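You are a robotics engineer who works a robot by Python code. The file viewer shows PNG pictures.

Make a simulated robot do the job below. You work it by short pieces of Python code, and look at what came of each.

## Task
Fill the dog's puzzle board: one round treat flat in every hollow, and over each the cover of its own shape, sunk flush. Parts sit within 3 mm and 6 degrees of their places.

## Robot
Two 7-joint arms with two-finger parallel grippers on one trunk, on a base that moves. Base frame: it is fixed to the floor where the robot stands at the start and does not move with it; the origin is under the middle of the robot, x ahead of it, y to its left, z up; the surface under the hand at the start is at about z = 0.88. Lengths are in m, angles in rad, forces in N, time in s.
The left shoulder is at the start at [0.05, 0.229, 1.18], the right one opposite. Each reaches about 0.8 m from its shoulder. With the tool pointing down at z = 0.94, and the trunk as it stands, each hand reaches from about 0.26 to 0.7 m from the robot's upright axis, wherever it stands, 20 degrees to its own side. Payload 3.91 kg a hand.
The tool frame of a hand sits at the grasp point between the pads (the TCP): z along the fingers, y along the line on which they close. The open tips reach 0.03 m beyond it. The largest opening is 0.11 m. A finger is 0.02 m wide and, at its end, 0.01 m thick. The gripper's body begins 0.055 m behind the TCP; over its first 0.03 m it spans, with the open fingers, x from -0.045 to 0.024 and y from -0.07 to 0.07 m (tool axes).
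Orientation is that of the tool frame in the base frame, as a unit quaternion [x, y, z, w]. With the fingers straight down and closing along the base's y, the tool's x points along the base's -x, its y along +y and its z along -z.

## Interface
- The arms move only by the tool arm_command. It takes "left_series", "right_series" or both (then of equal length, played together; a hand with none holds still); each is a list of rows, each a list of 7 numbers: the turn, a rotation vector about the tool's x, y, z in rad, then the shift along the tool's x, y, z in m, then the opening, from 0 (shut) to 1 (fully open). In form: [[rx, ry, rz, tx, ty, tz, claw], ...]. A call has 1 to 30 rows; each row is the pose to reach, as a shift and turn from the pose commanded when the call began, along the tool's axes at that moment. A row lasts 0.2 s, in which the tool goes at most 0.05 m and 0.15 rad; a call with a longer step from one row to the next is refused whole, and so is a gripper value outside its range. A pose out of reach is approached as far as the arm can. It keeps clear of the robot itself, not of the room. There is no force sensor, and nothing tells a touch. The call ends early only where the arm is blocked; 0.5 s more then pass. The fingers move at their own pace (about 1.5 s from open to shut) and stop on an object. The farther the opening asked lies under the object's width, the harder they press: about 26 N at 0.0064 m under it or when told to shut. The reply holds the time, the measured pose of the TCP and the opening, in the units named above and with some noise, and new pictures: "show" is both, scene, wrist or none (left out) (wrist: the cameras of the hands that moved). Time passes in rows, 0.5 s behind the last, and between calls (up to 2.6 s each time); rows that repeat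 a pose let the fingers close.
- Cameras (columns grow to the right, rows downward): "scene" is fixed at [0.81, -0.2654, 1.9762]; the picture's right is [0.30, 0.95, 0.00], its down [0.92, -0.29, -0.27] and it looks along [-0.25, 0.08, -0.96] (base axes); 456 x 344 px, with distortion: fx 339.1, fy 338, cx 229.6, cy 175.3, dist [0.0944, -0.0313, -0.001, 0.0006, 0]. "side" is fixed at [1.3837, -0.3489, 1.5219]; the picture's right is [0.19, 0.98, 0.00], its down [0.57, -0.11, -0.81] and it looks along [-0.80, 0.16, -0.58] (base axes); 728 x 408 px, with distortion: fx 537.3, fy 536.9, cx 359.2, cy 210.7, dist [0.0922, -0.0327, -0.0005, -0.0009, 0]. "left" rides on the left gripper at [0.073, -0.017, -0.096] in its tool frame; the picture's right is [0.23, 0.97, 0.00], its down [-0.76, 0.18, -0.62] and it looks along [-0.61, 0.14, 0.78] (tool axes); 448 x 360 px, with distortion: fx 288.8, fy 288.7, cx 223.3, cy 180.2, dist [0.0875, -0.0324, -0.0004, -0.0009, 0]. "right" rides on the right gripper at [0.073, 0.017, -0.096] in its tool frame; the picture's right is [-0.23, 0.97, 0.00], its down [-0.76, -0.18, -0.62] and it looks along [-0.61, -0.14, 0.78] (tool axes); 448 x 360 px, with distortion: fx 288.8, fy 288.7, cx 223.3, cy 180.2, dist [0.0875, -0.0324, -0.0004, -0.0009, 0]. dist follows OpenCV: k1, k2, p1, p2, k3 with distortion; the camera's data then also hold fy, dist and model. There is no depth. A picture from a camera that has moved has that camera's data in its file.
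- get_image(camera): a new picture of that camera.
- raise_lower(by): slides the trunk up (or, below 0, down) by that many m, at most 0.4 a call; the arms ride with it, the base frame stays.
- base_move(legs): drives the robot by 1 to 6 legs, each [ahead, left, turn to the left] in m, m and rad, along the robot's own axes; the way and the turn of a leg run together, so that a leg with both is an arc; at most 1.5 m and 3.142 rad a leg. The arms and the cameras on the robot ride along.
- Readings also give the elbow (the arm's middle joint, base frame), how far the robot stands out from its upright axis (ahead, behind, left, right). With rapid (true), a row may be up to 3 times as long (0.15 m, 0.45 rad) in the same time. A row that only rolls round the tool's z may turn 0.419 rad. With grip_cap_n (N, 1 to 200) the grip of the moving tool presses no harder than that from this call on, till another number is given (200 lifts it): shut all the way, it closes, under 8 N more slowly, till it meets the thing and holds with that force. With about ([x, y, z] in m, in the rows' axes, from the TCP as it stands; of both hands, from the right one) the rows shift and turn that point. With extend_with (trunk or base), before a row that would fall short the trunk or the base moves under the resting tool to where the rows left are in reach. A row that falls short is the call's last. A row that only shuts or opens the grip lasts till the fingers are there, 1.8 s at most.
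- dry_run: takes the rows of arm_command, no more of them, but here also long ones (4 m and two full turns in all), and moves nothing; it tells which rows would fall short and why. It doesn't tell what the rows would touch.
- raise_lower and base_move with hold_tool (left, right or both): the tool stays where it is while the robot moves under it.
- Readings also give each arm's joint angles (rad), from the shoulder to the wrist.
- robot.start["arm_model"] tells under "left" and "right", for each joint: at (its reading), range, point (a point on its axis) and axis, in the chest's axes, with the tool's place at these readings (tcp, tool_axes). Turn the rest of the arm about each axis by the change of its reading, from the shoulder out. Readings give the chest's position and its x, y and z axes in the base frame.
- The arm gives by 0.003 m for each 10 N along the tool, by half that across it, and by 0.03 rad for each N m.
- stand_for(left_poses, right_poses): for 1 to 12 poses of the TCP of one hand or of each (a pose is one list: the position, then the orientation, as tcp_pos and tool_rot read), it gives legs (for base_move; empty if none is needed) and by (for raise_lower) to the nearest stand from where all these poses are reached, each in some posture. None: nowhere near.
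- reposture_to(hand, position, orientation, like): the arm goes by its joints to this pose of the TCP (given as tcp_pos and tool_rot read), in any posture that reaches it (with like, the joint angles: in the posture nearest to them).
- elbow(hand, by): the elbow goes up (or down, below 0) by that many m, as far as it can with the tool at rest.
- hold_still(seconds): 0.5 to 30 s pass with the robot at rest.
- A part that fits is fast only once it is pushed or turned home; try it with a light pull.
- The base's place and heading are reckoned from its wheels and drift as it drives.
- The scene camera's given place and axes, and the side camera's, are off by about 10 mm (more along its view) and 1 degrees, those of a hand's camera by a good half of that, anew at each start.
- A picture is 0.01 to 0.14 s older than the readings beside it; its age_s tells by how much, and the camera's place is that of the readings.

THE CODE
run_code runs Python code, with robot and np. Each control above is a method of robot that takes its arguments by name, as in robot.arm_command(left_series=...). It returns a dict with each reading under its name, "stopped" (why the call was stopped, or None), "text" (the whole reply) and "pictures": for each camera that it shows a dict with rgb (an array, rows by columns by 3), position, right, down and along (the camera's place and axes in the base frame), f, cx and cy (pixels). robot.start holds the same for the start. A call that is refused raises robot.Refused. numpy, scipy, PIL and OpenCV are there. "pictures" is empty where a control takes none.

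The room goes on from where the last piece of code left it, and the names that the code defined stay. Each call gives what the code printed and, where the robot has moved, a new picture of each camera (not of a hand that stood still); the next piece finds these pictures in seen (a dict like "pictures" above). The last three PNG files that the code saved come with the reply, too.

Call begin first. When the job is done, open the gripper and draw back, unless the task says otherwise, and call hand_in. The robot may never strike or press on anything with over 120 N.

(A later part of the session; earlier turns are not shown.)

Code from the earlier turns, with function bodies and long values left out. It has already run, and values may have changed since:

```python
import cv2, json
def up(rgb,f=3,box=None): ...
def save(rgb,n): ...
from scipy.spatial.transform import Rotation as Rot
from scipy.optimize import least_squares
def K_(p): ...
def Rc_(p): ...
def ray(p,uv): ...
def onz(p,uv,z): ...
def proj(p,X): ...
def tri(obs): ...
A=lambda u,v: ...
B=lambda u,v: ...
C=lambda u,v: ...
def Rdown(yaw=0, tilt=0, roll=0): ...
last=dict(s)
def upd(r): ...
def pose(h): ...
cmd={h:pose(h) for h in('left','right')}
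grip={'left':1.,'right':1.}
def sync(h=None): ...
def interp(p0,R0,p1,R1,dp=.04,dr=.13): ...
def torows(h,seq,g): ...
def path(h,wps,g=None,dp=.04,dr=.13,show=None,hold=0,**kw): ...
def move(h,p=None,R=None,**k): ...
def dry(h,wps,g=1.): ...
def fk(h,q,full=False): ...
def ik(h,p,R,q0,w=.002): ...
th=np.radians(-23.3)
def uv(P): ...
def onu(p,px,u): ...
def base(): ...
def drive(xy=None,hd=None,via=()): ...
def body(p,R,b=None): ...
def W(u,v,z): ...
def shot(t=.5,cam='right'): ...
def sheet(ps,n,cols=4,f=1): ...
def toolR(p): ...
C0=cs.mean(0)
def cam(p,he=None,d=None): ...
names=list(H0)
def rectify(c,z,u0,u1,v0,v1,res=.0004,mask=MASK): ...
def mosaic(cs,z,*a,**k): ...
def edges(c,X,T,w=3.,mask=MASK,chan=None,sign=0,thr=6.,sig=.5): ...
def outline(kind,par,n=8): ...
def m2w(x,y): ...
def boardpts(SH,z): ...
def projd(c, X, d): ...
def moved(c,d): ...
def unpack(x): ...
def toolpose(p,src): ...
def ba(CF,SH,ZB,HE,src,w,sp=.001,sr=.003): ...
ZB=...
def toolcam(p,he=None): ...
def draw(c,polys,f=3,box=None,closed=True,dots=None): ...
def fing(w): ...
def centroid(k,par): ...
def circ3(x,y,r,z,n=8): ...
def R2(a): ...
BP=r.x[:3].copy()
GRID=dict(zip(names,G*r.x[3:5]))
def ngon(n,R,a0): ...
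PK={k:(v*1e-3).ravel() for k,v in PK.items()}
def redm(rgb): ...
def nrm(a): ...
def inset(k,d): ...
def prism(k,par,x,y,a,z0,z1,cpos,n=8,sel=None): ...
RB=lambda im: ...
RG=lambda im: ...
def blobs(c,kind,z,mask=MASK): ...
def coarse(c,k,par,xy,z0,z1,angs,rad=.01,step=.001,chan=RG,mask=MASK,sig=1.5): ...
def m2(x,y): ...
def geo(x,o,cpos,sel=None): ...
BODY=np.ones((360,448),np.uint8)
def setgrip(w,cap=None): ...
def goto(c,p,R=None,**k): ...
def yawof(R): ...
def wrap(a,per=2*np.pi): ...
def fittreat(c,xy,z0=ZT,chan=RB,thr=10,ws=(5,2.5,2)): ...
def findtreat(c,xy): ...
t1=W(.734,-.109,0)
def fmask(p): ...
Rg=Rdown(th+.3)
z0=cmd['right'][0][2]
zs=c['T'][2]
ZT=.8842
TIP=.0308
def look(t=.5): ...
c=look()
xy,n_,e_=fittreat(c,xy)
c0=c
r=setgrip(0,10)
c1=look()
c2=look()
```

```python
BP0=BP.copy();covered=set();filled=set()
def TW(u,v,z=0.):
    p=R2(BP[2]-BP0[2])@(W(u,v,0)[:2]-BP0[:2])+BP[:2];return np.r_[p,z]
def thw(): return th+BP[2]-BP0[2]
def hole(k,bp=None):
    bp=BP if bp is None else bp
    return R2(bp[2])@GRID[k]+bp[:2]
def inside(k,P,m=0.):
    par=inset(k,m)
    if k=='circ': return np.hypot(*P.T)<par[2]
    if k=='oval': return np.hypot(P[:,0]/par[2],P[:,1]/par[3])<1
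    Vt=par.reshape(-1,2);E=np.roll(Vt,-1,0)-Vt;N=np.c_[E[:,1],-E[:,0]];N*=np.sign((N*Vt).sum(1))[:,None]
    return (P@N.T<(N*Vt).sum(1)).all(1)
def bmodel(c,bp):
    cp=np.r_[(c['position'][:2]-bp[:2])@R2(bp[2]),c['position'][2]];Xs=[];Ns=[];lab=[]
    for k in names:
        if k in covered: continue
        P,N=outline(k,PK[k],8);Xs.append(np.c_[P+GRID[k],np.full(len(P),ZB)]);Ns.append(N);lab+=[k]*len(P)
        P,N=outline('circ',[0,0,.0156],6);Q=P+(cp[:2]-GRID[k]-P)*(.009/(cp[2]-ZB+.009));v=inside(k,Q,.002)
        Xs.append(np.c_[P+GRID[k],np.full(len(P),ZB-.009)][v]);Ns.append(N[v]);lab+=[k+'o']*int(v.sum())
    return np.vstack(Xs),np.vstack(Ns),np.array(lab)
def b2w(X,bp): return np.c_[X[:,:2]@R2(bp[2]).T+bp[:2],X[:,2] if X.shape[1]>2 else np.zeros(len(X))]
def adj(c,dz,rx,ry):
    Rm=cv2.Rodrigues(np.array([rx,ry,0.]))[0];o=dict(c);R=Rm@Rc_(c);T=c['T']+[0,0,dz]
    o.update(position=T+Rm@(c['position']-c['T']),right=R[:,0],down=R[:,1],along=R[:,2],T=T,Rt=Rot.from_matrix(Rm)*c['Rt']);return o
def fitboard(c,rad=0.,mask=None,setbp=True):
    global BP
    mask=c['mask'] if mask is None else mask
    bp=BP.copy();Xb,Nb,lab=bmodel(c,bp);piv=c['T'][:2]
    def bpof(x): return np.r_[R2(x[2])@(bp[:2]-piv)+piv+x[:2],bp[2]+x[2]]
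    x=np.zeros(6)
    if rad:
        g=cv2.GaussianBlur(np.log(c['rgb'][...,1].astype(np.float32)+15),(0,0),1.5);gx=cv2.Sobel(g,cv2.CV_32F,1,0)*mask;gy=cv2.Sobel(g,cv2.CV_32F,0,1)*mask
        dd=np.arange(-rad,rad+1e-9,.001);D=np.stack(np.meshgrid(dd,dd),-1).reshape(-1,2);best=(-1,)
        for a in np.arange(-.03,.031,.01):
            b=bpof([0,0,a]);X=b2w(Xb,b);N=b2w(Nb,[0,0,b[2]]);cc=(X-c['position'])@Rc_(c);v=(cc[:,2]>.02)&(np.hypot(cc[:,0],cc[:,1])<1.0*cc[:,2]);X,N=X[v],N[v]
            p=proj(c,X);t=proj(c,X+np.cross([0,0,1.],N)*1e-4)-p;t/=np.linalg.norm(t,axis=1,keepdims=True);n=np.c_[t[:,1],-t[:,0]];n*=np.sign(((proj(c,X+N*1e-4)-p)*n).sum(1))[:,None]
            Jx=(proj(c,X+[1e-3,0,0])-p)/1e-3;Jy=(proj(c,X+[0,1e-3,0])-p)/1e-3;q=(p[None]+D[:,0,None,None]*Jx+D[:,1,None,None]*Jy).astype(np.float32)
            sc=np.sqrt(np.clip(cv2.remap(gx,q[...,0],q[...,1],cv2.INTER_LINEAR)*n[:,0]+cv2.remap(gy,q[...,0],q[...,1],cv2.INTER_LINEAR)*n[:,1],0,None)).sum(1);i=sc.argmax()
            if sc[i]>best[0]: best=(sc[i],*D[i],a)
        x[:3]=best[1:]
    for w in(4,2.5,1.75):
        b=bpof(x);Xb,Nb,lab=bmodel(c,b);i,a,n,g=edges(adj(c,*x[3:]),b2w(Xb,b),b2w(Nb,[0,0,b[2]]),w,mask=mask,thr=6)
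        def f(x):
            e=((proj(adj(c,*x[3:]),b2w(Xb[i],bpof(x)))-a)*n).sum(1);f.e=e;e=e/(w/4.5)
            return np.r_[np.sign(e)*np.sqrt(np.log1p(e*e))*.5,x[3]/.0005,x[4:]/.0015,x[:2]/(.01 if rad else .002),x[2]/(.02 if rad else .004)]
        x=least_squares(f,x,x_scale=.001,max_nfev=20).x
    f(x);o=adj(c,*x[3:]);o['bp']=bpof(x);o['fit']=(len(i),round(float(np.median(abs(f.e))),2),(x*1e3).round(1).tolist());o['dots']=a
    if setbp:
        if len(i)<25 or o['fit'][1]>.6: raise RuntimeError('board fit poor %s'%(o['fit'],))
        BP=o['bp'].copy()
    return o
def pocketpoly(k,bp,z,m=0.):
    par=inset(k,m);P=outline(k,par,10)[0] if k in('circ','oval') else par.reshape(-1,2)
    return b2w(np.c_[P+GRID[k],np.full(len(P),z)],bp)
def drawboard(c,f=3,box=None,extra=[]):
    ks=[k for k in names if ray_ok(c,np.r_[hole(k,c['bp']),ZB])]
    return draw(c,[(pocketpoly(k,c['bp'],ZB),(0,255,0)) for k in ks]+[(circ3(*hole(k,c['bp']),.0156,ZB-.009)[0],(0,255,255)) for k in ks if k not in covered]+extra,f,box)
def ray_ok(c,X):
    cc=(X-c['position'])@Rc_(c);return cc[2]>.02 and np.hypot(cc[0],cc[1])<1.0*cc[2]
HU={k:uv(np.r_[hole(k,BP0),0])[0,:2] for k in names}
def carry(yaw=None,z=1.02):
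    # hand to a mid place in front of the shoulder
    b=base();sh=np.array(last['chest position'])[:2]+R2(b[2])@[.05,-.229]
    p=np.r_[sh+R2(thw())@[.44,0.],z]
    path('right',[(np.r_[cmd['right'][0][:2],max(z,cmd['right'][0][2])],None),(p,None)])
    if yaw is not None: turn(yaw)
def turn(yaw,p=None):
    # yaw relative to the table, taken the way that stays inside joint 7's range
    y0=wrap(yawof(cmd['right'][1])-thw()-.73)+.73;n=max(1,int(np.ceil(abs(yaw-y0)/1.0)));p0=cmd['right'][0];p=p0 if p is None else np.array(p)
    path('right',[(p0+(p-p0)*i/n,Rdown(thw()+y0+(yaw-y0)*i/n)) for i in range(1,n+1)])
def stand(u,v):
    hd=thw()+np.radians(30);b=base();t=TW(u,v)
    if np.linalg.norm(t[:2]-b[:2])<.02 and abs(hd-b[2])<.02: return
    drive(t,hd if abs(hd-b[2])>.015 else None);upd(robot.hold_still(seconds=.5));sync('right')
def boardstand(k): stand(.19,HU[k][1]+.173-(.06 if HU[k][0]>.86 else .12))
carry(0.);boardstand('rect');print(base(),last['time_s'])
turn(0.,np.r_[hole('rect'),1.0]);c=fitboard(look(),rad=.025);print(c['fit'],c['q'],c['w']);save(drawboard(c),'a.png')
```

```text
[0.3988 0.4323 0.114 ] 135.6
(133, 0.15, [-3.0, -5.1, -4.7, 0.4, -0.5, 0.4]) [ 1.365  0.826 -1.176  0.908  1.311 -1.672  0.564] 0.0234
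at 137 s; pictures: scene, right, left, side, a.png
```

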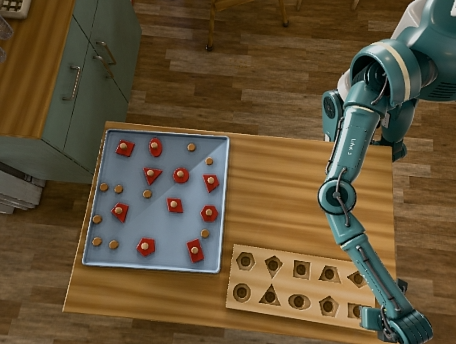

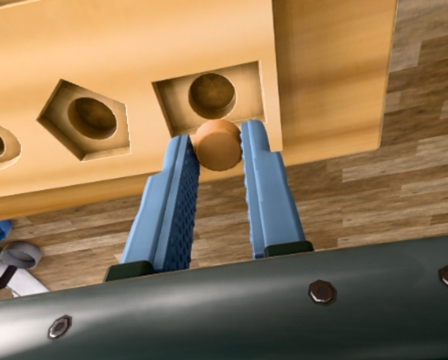

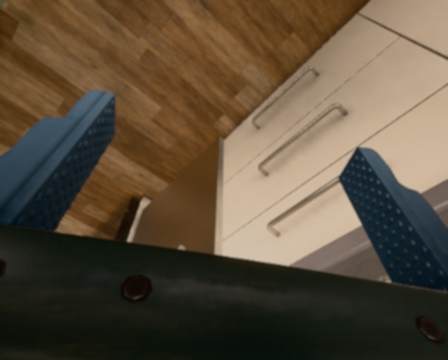

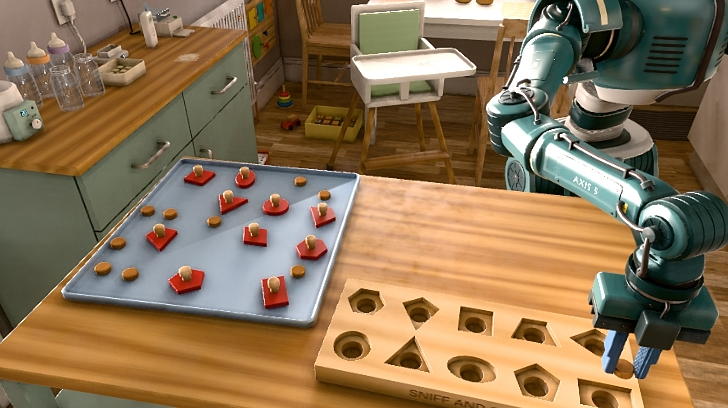

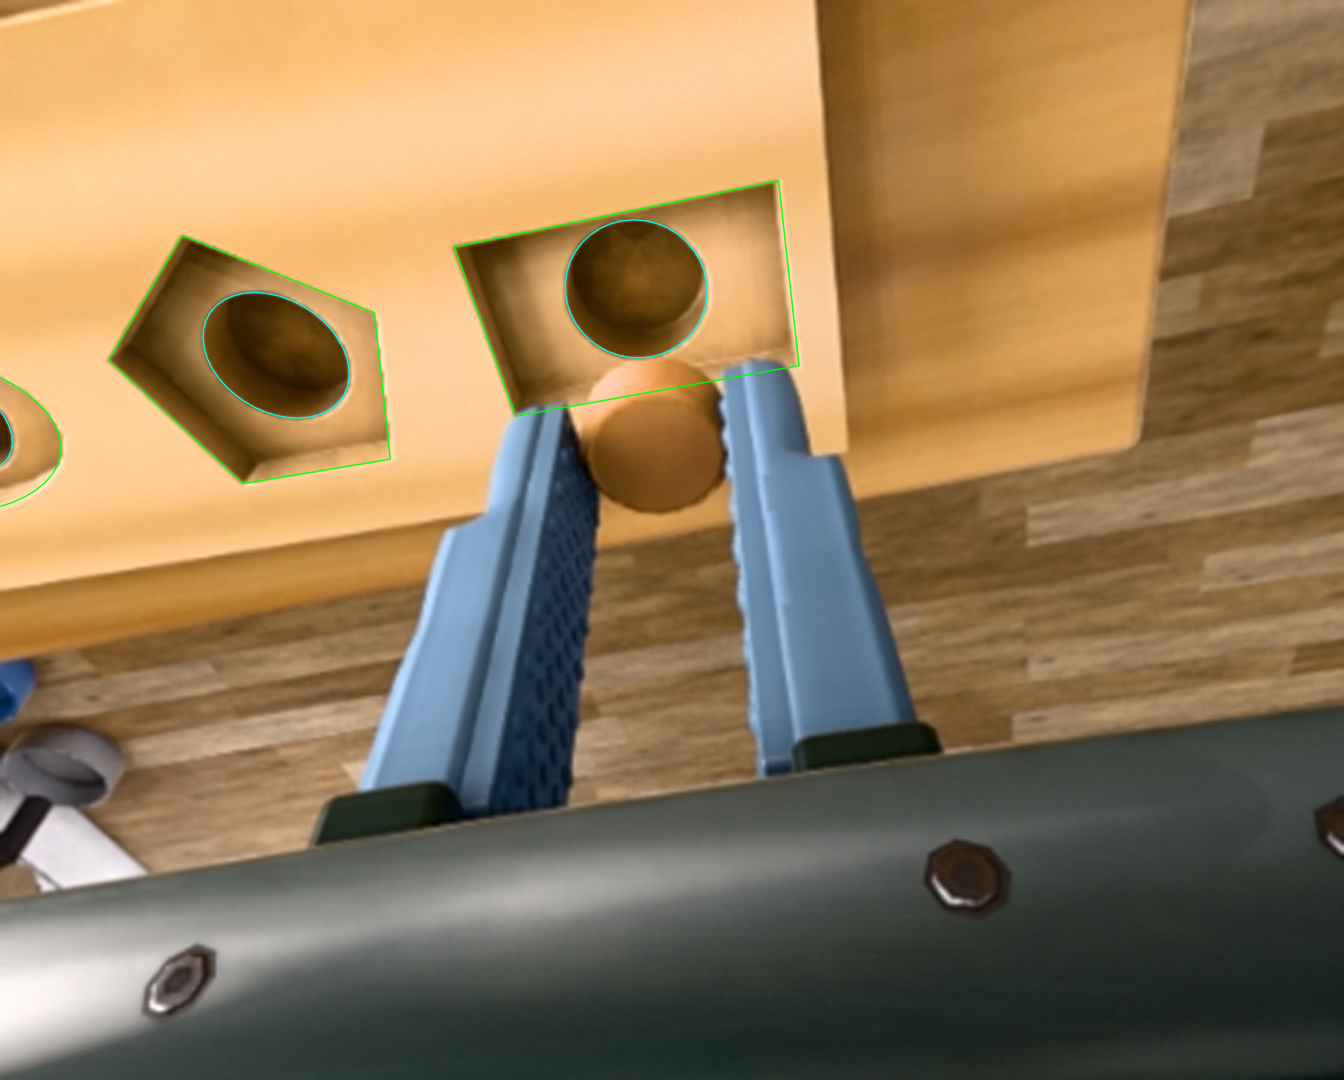

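```python
def heldmask(c,X):
    m=c['mask'].copy();cv2.fillConvexPoly(m,cv2.convexHull(proj(toolcam(c),X).round().astype(np.int32)),0);return cv2.erode(m,np.ones((3,3)))
def treatpts(off):
    P=ngon(16,.013,0);return np.vstack([np.c_[P+off[:2],np.full(16,z)] for z in(off[2]+.001,off[2]-.011)])
xy1,n_,e_=fittreat(c1,xy);OFFT=c1['Rt'].inv().apply(np.r_[xy1,ZT]-c1['T']);print(OFFT,n_,e_)
def blook(rad=0.,held=None):
    c=look();return fitboard(c,rad,None if held is None else heldmask(c,held))
def placetreat(k,yaw,deep,off):
    held=treatpts(off);Rg=Rdown(BP[2]-np.pi/2+yaw);zf=ZB+TIP+(-.009+.0015 if deep else .0012)
    def tgt(z): return np.r_[hole(k)-Rg.apply(off)[:2],z]
    def err(c): return np.r_[(c['T']+c['Rt'].apply(off))[:2]-hole(k),c['T'][2]-TIP-ZB]*1e3
    c=blook(0,held);goto(c,tgt(ZB+TIP+.014),Rg,dp=.02);c=blook(0,held);print(' over',err(c),c['fit'])
    if deep:
        goto(c,tgt(ZB+TIP+.003),Rg,dp=.006);c=blook(0,held);print(' rim',err(c),c['fit'])
    goto(c,tgt(zf),Rg,dp=.005);c=blook(0,held);print(' low',err(c),c['fit'])
    if np.hypot(*err(c)[:2])>.7 or abs(c['T'][2]-zf)>.001:
        goto(c,tgt(zf),Rg,dp=.005);c=blook(0,held);print(' low2',err(c),c['fit'])
    return c
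c=placetreat('rect',0.,True,OFFT);ca=c
save(drawboard(c,5,(130,70,320,220)),'a.png')
```

```text
[-0.     -0.0003  0.0348] 21 0.10230779587596214
 over [ 0.2353 -0.3695 15.0012] (97, 0.13, [1.0, 1.7, 1.0, 0.5, -0.5, 0.2])
 rim [-0.6729  0.2551  3.542 ] (92, 0.19, [-1.0, -0.1, -2.0, -0.4, 0.2, -0.2])
 low [ 0.7975 -0.4141 -7.8226] (77, 0.22, [1.2, -0.6, 0.7, -0.1, 0.3, -0.1])
 low2 [-0.3426 -0.2717 -7.8472] (75, 0.14, [-0.5, 0.7, 1.6, -0.1, 0.3, -0.2])
at 143 s; pictures: scene, right, side, a.png
```

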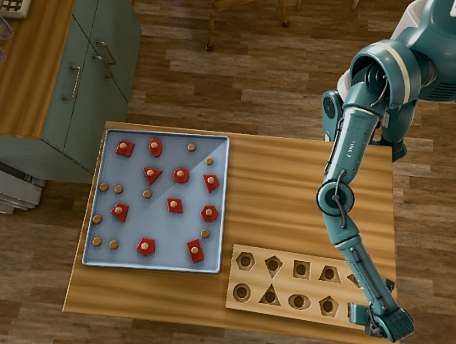

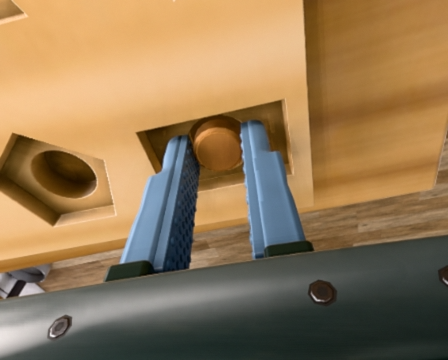

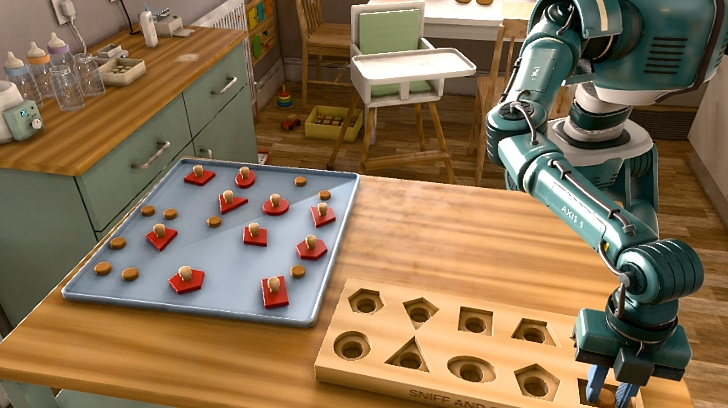

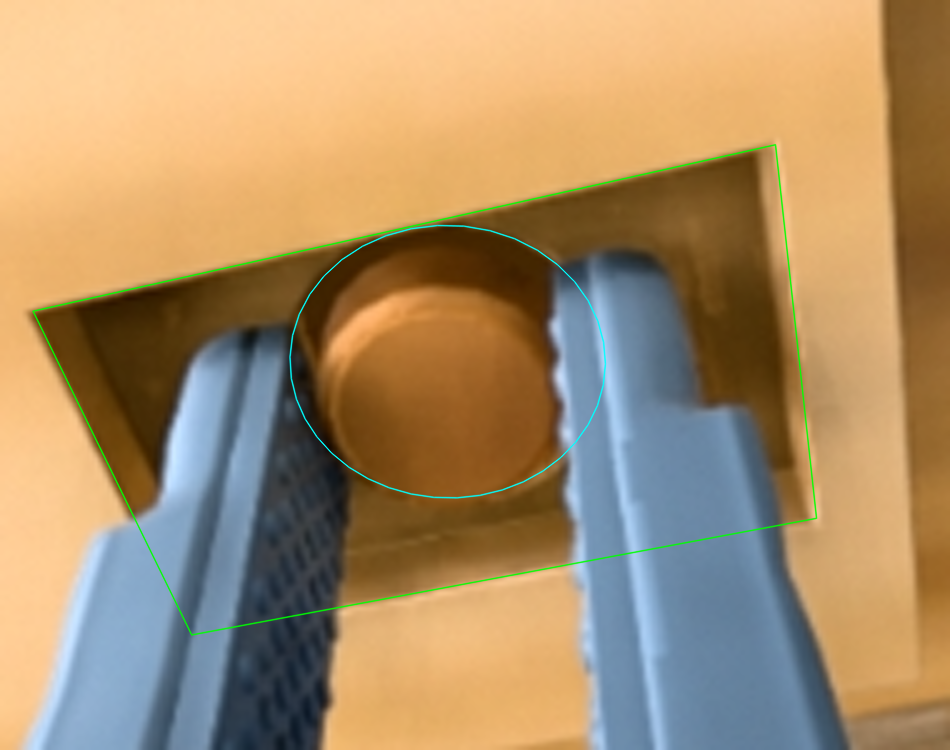

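```python
r=setgrip(.030);c=look();print(c['w'],c['T'][2]-TIP-ZB)
move('right',cmd['right'][0]+[0,0,.02],dp=.008)
def checktreat(k,ahead=.02):
    Rg=cmd['right'][1];move('right',np.r_[hole(k)+Rg.apply([-ahead,0,0])[:2],ZB+TIP+.065]);c=blook()
    # top face of the treat
    zt=ZB-.023+.0095;x=np.r_[hole(k)];best=None
    for w in(6,3,2):
        X,N=circ3(*x,.0119,zt);i,a,n,g=edges(c,X,N,w,mask=c['mask'],chan=lambda im:im[...,0],sign=-1,thr=2)
        Q=X[i,:2]+(c['position'][:2]-X[i,:2])*((ZB-.009-zt)/(c['position'][2]-zt));v=np.linalg.norm(Q-hole(k),axis=1)<.0148;i,a,n=i[v],a[v],n[v]
        r=least_squares(lambda x:((proj(c,circ3(*x,.0119,zt)[0][i])-a)*n).sum(1),x,loss='cauchy',f_scale=w/4,x_scale=.001);x=r.x
    p=proj(c,np.r_[hole(k),ZB-.012])[0].astype(int);box=(p[0]-45,max(0,p[1]-45),p[0]+45,max(0,p[1]-45)+90)
    print(' treat in',k,'off mm',((x-hole(k))*1e3).round(1),len(i),round(float(np.median(abs(r.fun))),2))
    return np.hstack([up(c['rgb'],5,box),draw(c,[(circ3(*hole(k),.0156,ZB-.009)[0],(0,255,255)),(circ3(*x,.0119,zt)[0],(0,255,0))],5,box)])
save(checktreat('rect'),'a.png')
```

```text
0.0295 -0.007477677833871654
 treat in rect off mm [1.1 0.8] 27 0.46
at 146 s; pictures: scene, right, side, a.png
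```

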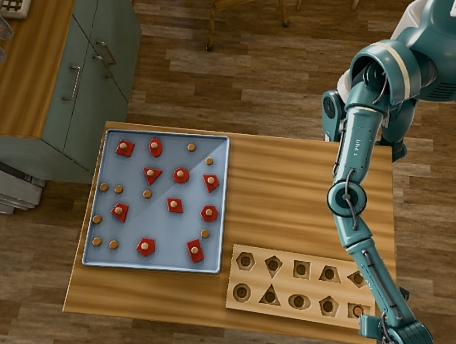

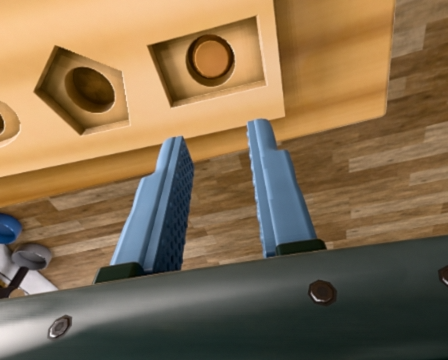

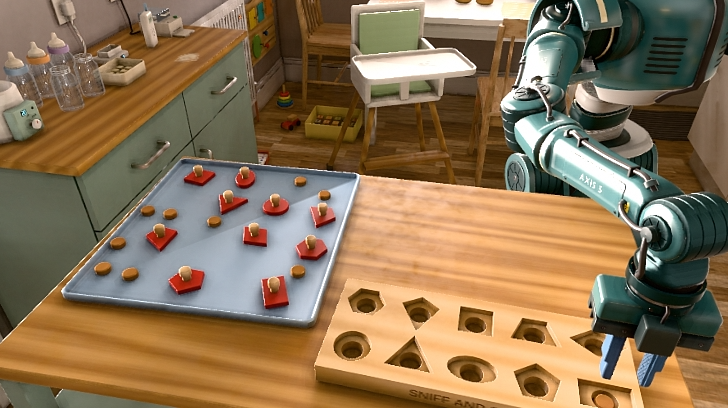

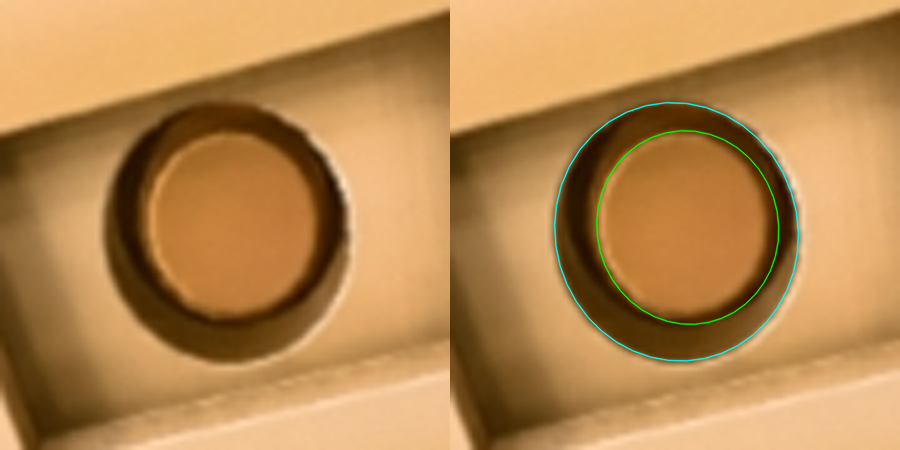

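```python
filled.add('rect')
TREATS={'a':(.744,-.0175),'b':(.636,-.22),'c':(.631,-.314),'d':(.629,-.363),'e':(.734,-.362),'f':(.806,-.295),'g':(.802,-.348),'h':(.460,-.10),'i':(.503,-.034)}
COV={'rect':(.798,-.042),'hex':(.679,-.014),'rh':(.664,-.126),'tri':(.569,-.217),'circ':(.563,-.12),'pent':(.80,-.193),'q1':(.574,-.02),'q2':(.703,-.294),'sq':(.487,-.32),'oval':(.475,-.22)}
def clearance(n,yaw,w):
    p=np.array(TREATS[n]);F=np.array([[x,sg*y] for sg in(-1,1) for x in(-.01,0,.01) for y in(w/2,w/2+.01)])@R2(yaw).T+p
    d=[np.linalg.norm(F-q,axis=1).min()-.0125 for m,q in TREATS.items() if m!=n]+[np.linalg.norm(F-q,axis=1).min()-.036 for q in COV.values()]
    return min(d+[F[:,0].min()-.437,.842-F[:,0].max(),F[:,1].min()+.380,.012-F[:,1].max()])
for n in TREATS:
    ys=np.arange(-1.6,1.61,.1);cl=np.array([clearance(n,y,.036) for y in ys]);i=np.argmax(np.minimum(cl,.012)-.001*abs(ys));print(n,ys[i].round(2),cl[i].round(4))
def traystand(u,v):
    ua=min(.18,u-.158-.42);du=u-ua-.158
    stand(ua,v+.173+min(.17,np.sqrt(max(0,.53**2-du**2))))
def picktreat(n):
    ys=np.arange(-1.6,1.61,.1);cl=np.array([clearance(n,y,.036) for y in ys]);yaw=ys[np.argmax(np.minimum(cl,.012)-.001*abs(ys))]
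    grip['right']=.036/.11;carry(yaw);traystand(*TREATS[n]);t=TW(*TREATS[n]);Rg=Rdown(thw()+yaw)
    turn(yaw,t+[0,0,.985]);c=look();xy,n_,e_=findtreat(c,t);print(' seen',n,((xy-t[:2])*1e3).round(1),n_,round(e_,2),c['w'])
    goto(c,np.r_[xy,ZT+TIP+.018],Rg,dp=.02);c=look();xy,n_,e_=fittreat(c,xy)
    zg=ZT+TIP+.004
    for it in range(3):
        goto(c,np.r_[xy,zg],Rg,dp=.006);c=look();xy,n_,e_=fittreat(c,xy)
        if np.linalg.norm(xy-c['T'][:2])<.0012 and abs(c['T'][2]-zg)<.001: break
    print(' at',((xy-c['T'][:2])*1e3).round(1),round((c['T'][2]-TIP-ZT)*1e3,1),n_,round(e_,2))
    assert n_>15 and e_<.6
    setgrip(0,10);c1=look();xy,n_,e_=fittreat(c1,xy);off=c1['Rt'].inv().apply(np.r_[xy,ZT]-c1['T'])
    path('right',[(cmd['right'][0]+[0,0,.016],None,.008),(np.r_[cmd['right'][0][:2],1.02],None)]);c2=look()
    print(' held',c1['w'],c2['w'],(off*1e3).round(1),n_,round(e_,2));assert .021<c2['w']<.026
    del TREATS[n];return off,c1,c2
def treatto(k,off,yaw=0.,deep=False):
    carry(yaw);boardstand(k);turn(yaw,np.r_[hole(k),1.0]);c=blook(.025,treatpts(off));print(' board',c['fit'],c['w'],c['q'])
    return placetreat(k,yaw,deep,off)
def drop(k):
    setgrip(.030);upd(robot.hold_still(seconds=.5));move('right',cmd['right'][0]+[0,0,.02],dp=.008);filled.add(k);return checktreat(k)
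off,c1,c2=picktreat('a');c=treatto('rh',off)
save(np.hstack([up(k['rgb'],4,(150,80,300,220)) for k in(c1,c2,c)]),'a.png')
```

```text
a -0.9 0.0031
b 0.0 0.0229
c 0.7 0.012
d -1.6 0.0062
e -1.6 0.0072
f 0.0 0.0128
g -1.6 0.0117
h 0.0 0.013
i 0.0 0.018
 seen a [-0.7 -3.9] 40 0.13 0.0358
 at [-0.6  1. ] 3.7 40 0.18
 held 0.0237 0.0237 [ 1.2 -0.1 34.5] 23 0.18
 board (223, 0.14, [0.5, -1.1, -0.8, -0.1, 0.1, 0.3]) 0.0237 [ 1.3    0.93  -1.178  1.4    1.379 -1.712  0.946]
 over [ 0.2755 -0.3749 12.6821] (160, 0.16, [-1.1, 0.5, -1.8, -0.1, 0.3, 0.2])
 low [ 0.6693 -0.1714  1.546 ] (133, 0.16, [0.7, 0.2, 1.7, -0.4, 0.7, 0.3])
at 174 s; pictures: scene, right, left, side, a.png
```

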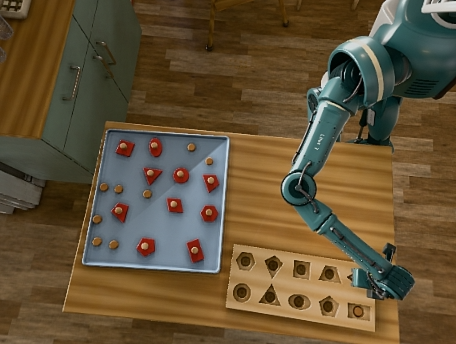

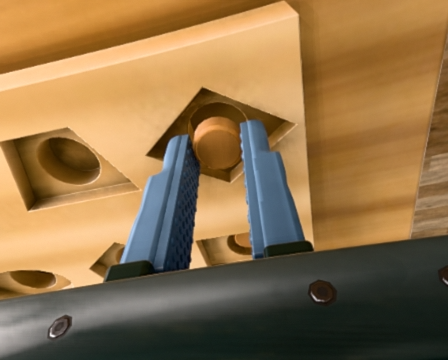

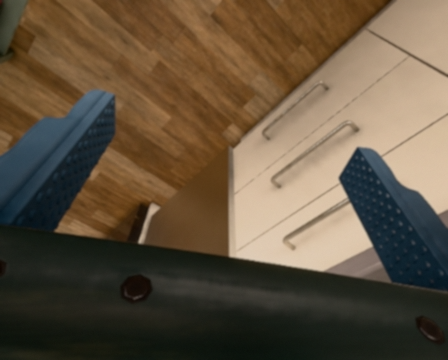

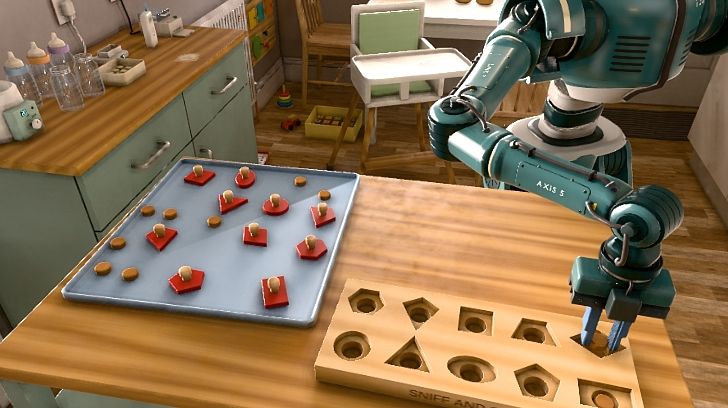

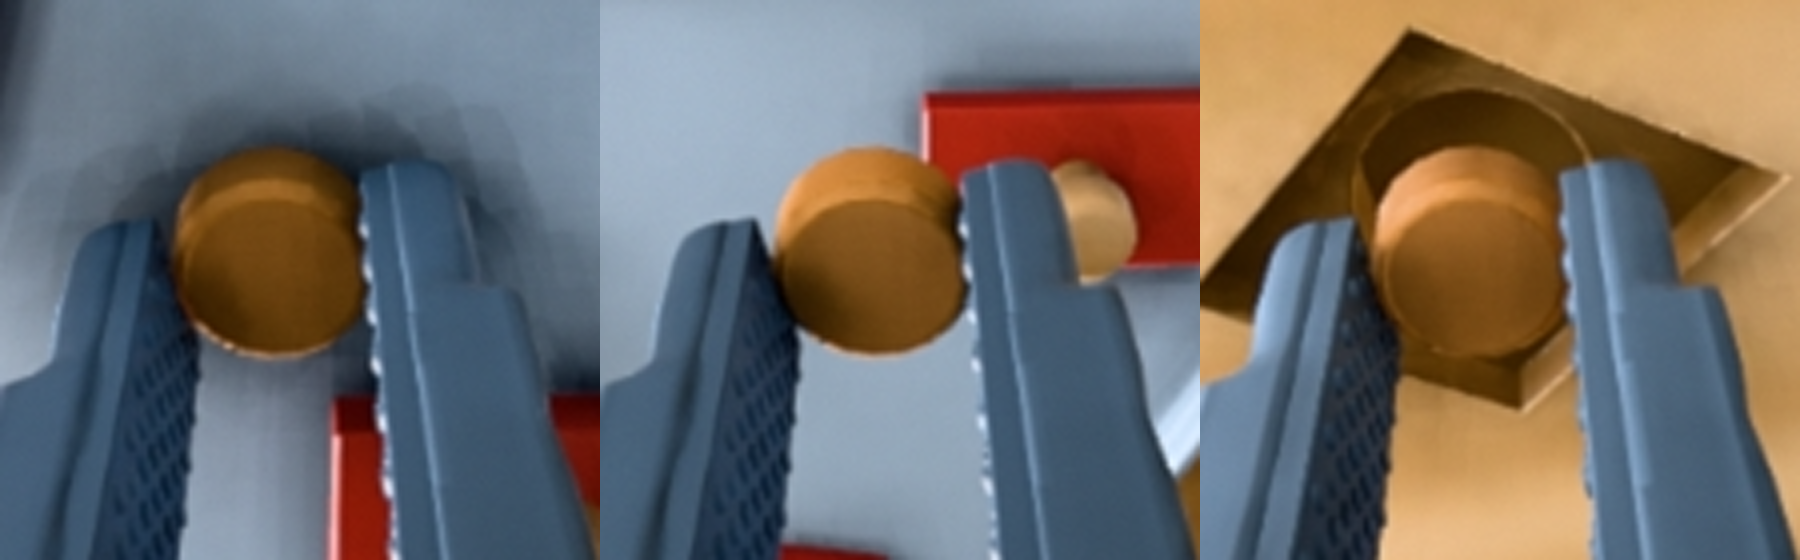

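```python
def checktreat(k,ahead=.02):
    Rg=cmd['right'][1];move('right',np.r_[hole(k)+Rg.apply([-ahead,0,0])[:2],ZB+TIP+.065]);c=blook()
    return measuretreat(c,k)
def measuretreat(c,k):
    zt=ZB-.023+.0095;hk=hole(k,c['bp']);x=np.r_[hk,.0115]
    b=coarse(c,'circ',[0,0,.0115],hk,zt,zt,[0],rad=.004,step=.0003,chan=lambda im:im[...,0],mask=c['mask'],sig=1.);x[:2]=b[1:3]
    for w in(2.5,2):
        X,N=circ3(*x,zt);i,a,n,g=edges(c,X,N,w,mask=c['mask'],chan=lambda im:im[...,0],sign=-1,thr=2)
        Q=X[i,:2]+(c['position'][:2]-X[i,:2])*((ZB-.009-zt)/(c['position'][2]-zt));v=np.linalg.norm(Q-hk,axis=1)<.0148;i,a,n=i[v],a[v],n[v]
        r=least_squares(lambda x:((proj(c,circ3(*x,zt)[0][i])-a)*n).sum(1),x,loss='cauchy',f_scale=w/3,x_scale=.001);x=r.x
    p=proj(c,np.r_[hk,ZB-.012])[0].astype(int);box=(max(0,p[0]-45),max(0,p[1]-45),max(0,p[0]-45)+90,max(0,p[1]-45)+90)
    print(' treat in',k,'off mm',((x[:2]-hk)*1e3).round(1),'r',round(x[2]*1e3,1),len(i),round(float(np.median(abs(r.fun))),2))
    return np.hstack([up(c['rgb'],5,box),draw(c,[(circ3(*hk,.0156,ZB-.009)[0],(0,255,255)),(circ3(*x,zt)[0],(0,255,0))],5,box)])
save(drop('rh'),'a.png')
```

```text
treat in rh off mm [ 0.7 -0.3] r 11.0 40 0.04
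at 177 s; pictures: scene, right, side, a.png
```

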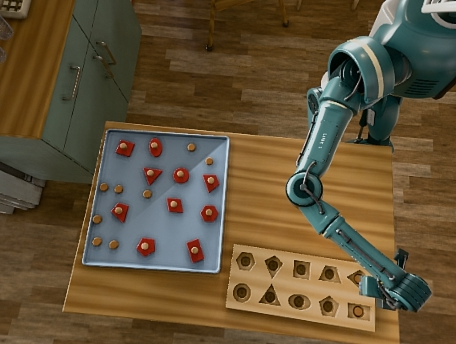

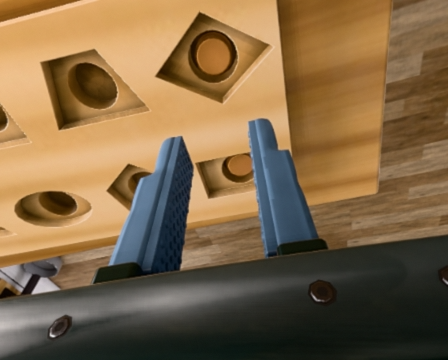

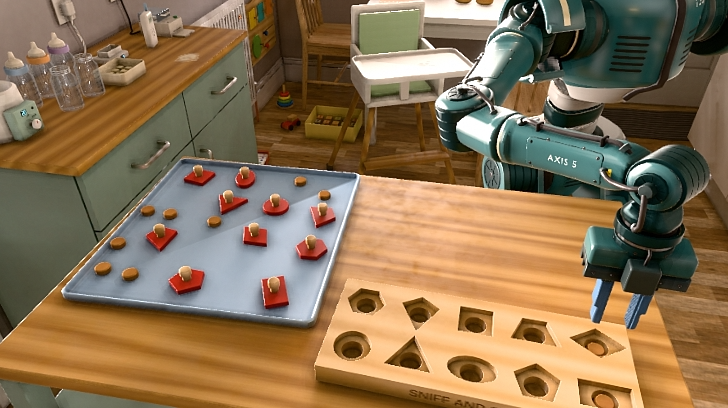

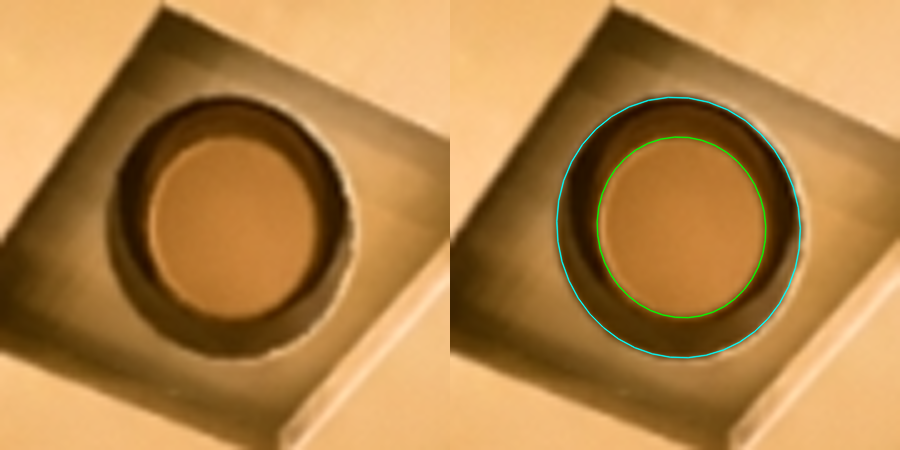

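```python
def dotreat(n,k,yaw=0.,deep=False):
    print(n,'->',k);off,c1,c2=picktreat(n);c=treatto(k,off,yaw,deep);assert .021<c['w']<.026
    e=(c['T']+c['Rt'].apply(off))[:2]-hole(k);assert np.linalg.norm(e)<.0013,e
    return np.hstack([up(c['rgb'],3,(145,70,295,220)),drop(k)])
ims=[dotreat('b','pent'),dotreat('f','trap')];save(np.vstack(ims),'a.png');print(last['chest position'],BP-BP0)
```

```text
b -> pent
 seen b [ 2.6 -0.3] 40 0.1 0.0364
 at [-0.1  0.6] 4.2 40 0.17
 held 0.0233 0.0233 [ 0.4 -0.1 35. ] 21 0.2
 board (194, 0.17, [0.5, 2.4, 1.1, 0.1, -0.6, 0.4]) 0.0233 [ 1.321  0.796 -1.049  0.871  1.215 -1.71   0.527]
 over [-0.5257 -2.3774 14.8976] (145, 0.16, [0.7, -0.5, 1.3, -0.1, -0.4, 0.4])
 low [0.4455 0.2315 1.0394] (139, 0.22, [-0.1, 0.2, -0.6, -0.3, -0.5, 0.6])
 treat in pent off mm [ 0.8 -0.2] r 11.1 40 0.05
f -> trap
 seen f [-0.9 -1. ] 40 0.12 0.0364
 at [ 1.  -0.6] 4.2 40 0.13
 held 0.0231 0.0231 [-0.9 -0.1 34.7] 22 0.23
 board (320, 0.13, [-3.6, -0.8, -3.0, 0.1, -0.5, 0.2]) 0.0231 [ 1.218  0.911 -1.047  1.395  1.314 -1.765  0.929]
 over [ 0.2821 -0.0904 13.893 ] (244, 0.15, [0.3, 0.1, 1.1, -0.2, -0.7, 1.3])
 low [-0.6083  0.1534  1.4123] (189, 0.16, [-0.3, 0.0, 0.1, -0.3, 0.2, 1.0])
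 treat in trap off mm [-0.3 -0.3] r 11.1 40 0.07
[0.3352, 0.311, 1.1975] [-0.0068 -0.0024 -0.0047]
at 238 s; pictures: scene, right, left, side, a.png
```

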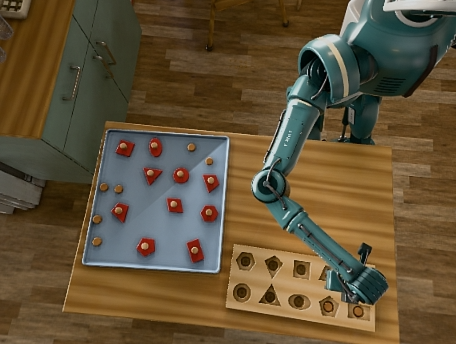

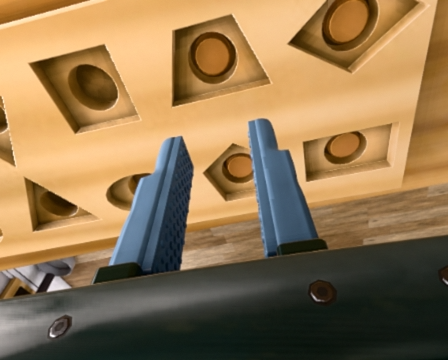

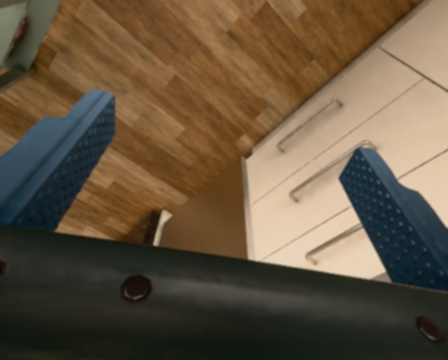

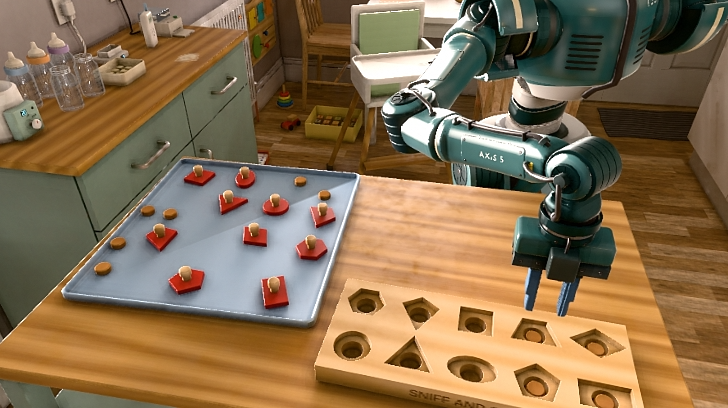

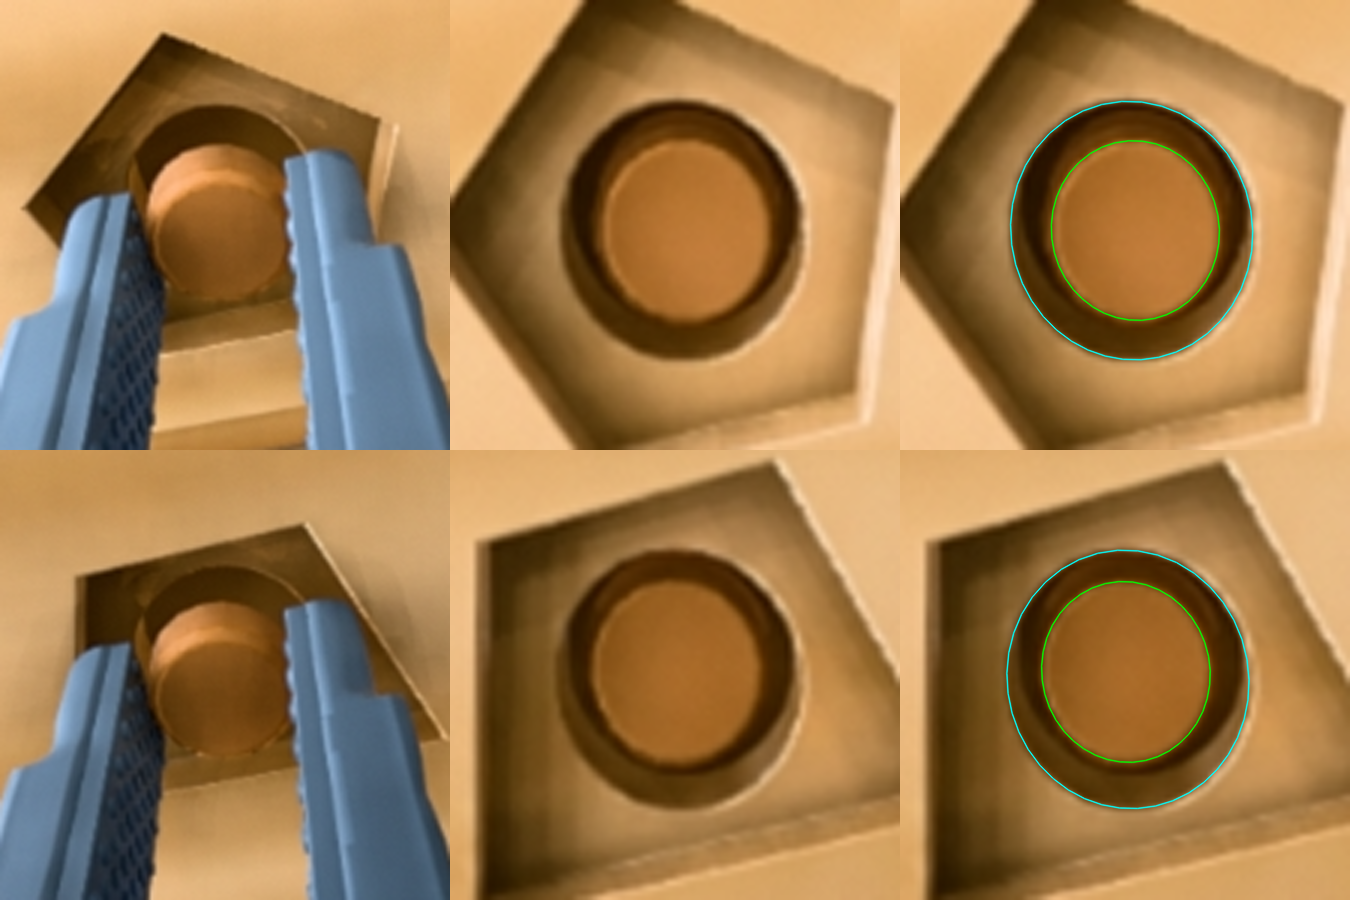

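```python
ims=[dotreat('c','oval'),dotreat('g','sq')];save(np.vstack(ims),'a.png');print(last['chest position'],BP-BP0)
```

```text
c -> oval
 seen c [ 2.  -3.5] 40 0.13 0.0364
 at [0.  0.1] 3.8 40 0.15
 held 0.0232 0.0232 [-0.1 -0.  34.8] 22 0.15
 board (195, 0.16, [2.1, -0.1, 2.1, -0.3, -0.4, 0.3]) 0.0232 [ 1.269  0.805 -0.953  0.913  1.157 -1.747  0.532]
 over [-0.5653  0.5491 13.3193] (138, 0.23, [0.8, 0.3, -0.8, -0.3, -0.3, 0.5])
 low [0.0702 0.2698 1.0219] (133, 0.25, [0.4, 0.1, -0.4, -0.1, -0.4, 0.2])
 treat in oval off mm [ 0.5 -0.2] r 11.1 40 0.05
g -> sq
 seen g [ 1.9 -0.8] 40 0.1 0.0364
 at [ 0.5 -0.3] 3.6 40 0.09
 held 0.0236 0.0236 [-0.2 -0.2 34.6] 23 0.08
 board (364, 0.12, [-0.4, -1.2, 1.7, -0.9, -1.3, 0.7]) 0.0236 [ 1.148  0.867 -0.935  1.419  1.251 -1.824  0.944]
 over [ 0.1026 -0.134  13.8202] (262, 0.17, [-0.3, 0.4, 0.0, -0.4, -0.4, 0.6])
 low [0.4475 0.5845 1.1374] (208, 0.17, [-0.0, -0.5, 1.1, -0.2, 0.1, 1.0])
 low2 [ 0.1557 -0.2969  1.1372] (210, 0.18, [-0.5, -0.5, -2.9, -0.3, -0.1, 0.3])
 treat in sq off mm [-0.1 -0.4] r 11.1 40 0.07
[0.3014, 0.2254, 1.1963] [-0.0045 -0.004  -0.0049]
at 306 s; pictures: scene, right, left, side, a.png
```

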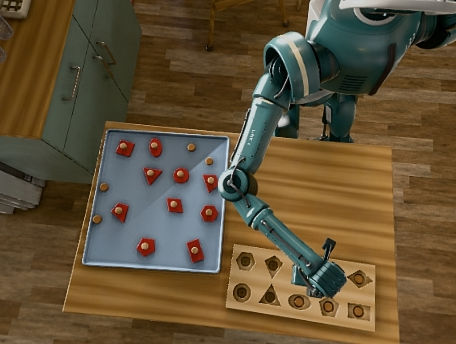

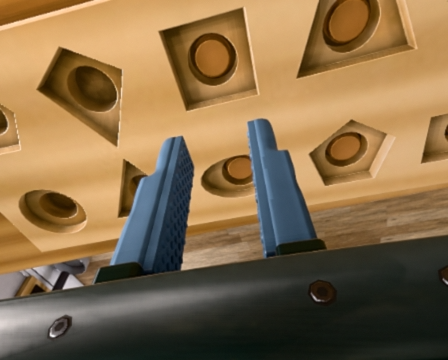

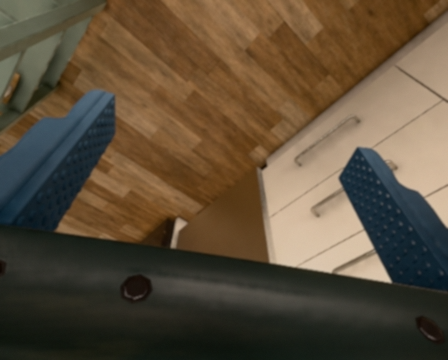

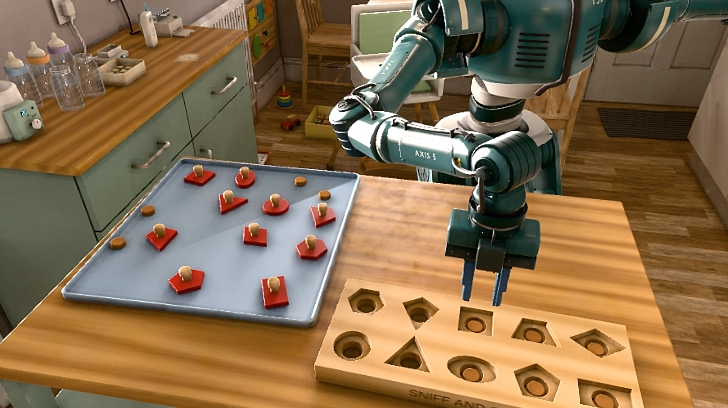

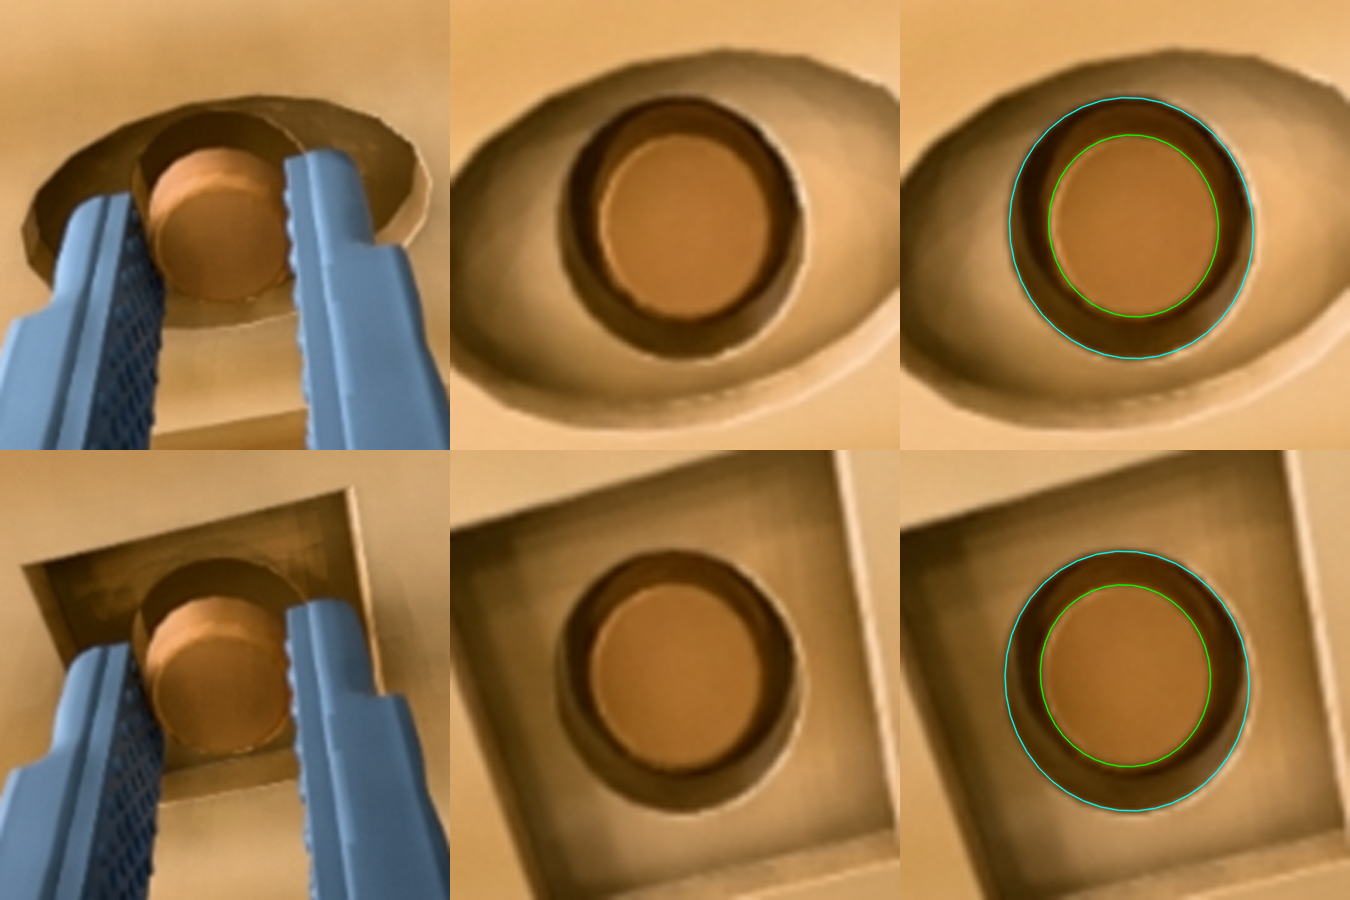

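```python
def elbowup():
    dz=last['chest position'][2]-last['right_elbow'][2]
    if dz>.05:
        r=upd(robot.elbow(hand='right',by=float(dz-.01)));print(' elbow',round(dz,3),r['right_elbow'],r['stopped'])
print(last['right_elbow']);elbowup()
ims=[dotreat('d','tri'),dotreat('e','kite')];save(np.vstack(ims),'a.png');print(last['chest position'],BP-BP0,last['right_elbow'])
```

```text
[0.6086, -0.191, 1.1284]
 elbow 0.068 [0.6064, -0.205, 1.1876] None
d -> tri
 seen d [ 2.2 -0.6] 40 0.09 0.0354
 at [-0.4 -1. ] 4.6 40 0.2
 held 0.0234 0.0234 [-0.7 -0.2 35.4] 22 0.09
 board (192, 0.16, [2.9, 6.4, 4.0, 0.0, -0.5, 0.3]) 0.0234 [ 1.351  0.857 -1.168  0.93   1.311 -1.669  0.56 ]
 over [-0.5652  1.1477 13.7547] (153, 0.2, [-0.7, 0.4, 1.8, 0.6, -0.6, 0.4])
 low [-0.0493 -0.304   0.418 ] (138, 0.21, [-0.3, 0.0, -1.7, 0.6, -1.0, 0.5])
 treat in tri off mm [-0.3 -0.4] r 11.1 40 0.07
e -> kite
 seen e [-0.  -0.4] 40 0.11 0.0353
 at [ 0.6 -0.5] 3.4 40 0.06
 held 0.024 0.024 [-0.1 -0.  34.2] 23 0.07
 board (294, 0.13, [-0.0, 1.0, 0.6, -0.0, -0.4, -0.2]) 0.024 [ 1.182  0.927 -1.03   1.466  1.314 -1.759  0.977]
 over [ 0.7026  0.2264 14.601 ] (237, 0.15, [0.6, 0.7, 2.3, -0.5, -0.1, 0.0])
 low [0.1537 0.3745 0.805 ] (202, 0.18, [-1.3, -0.7, 0.7, -0.1, -0.4, 0.8])
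 treat in kite off mm [ 0.2 -0. ] r 11.1 40 0.07
[0.2745, 0.1509, 1.2052] [-0.0014  0.0039  0.0037] [0.5756, -0.2734, 1.1448]
at 375 s; pictures: scene, right, left, side, a.png
```

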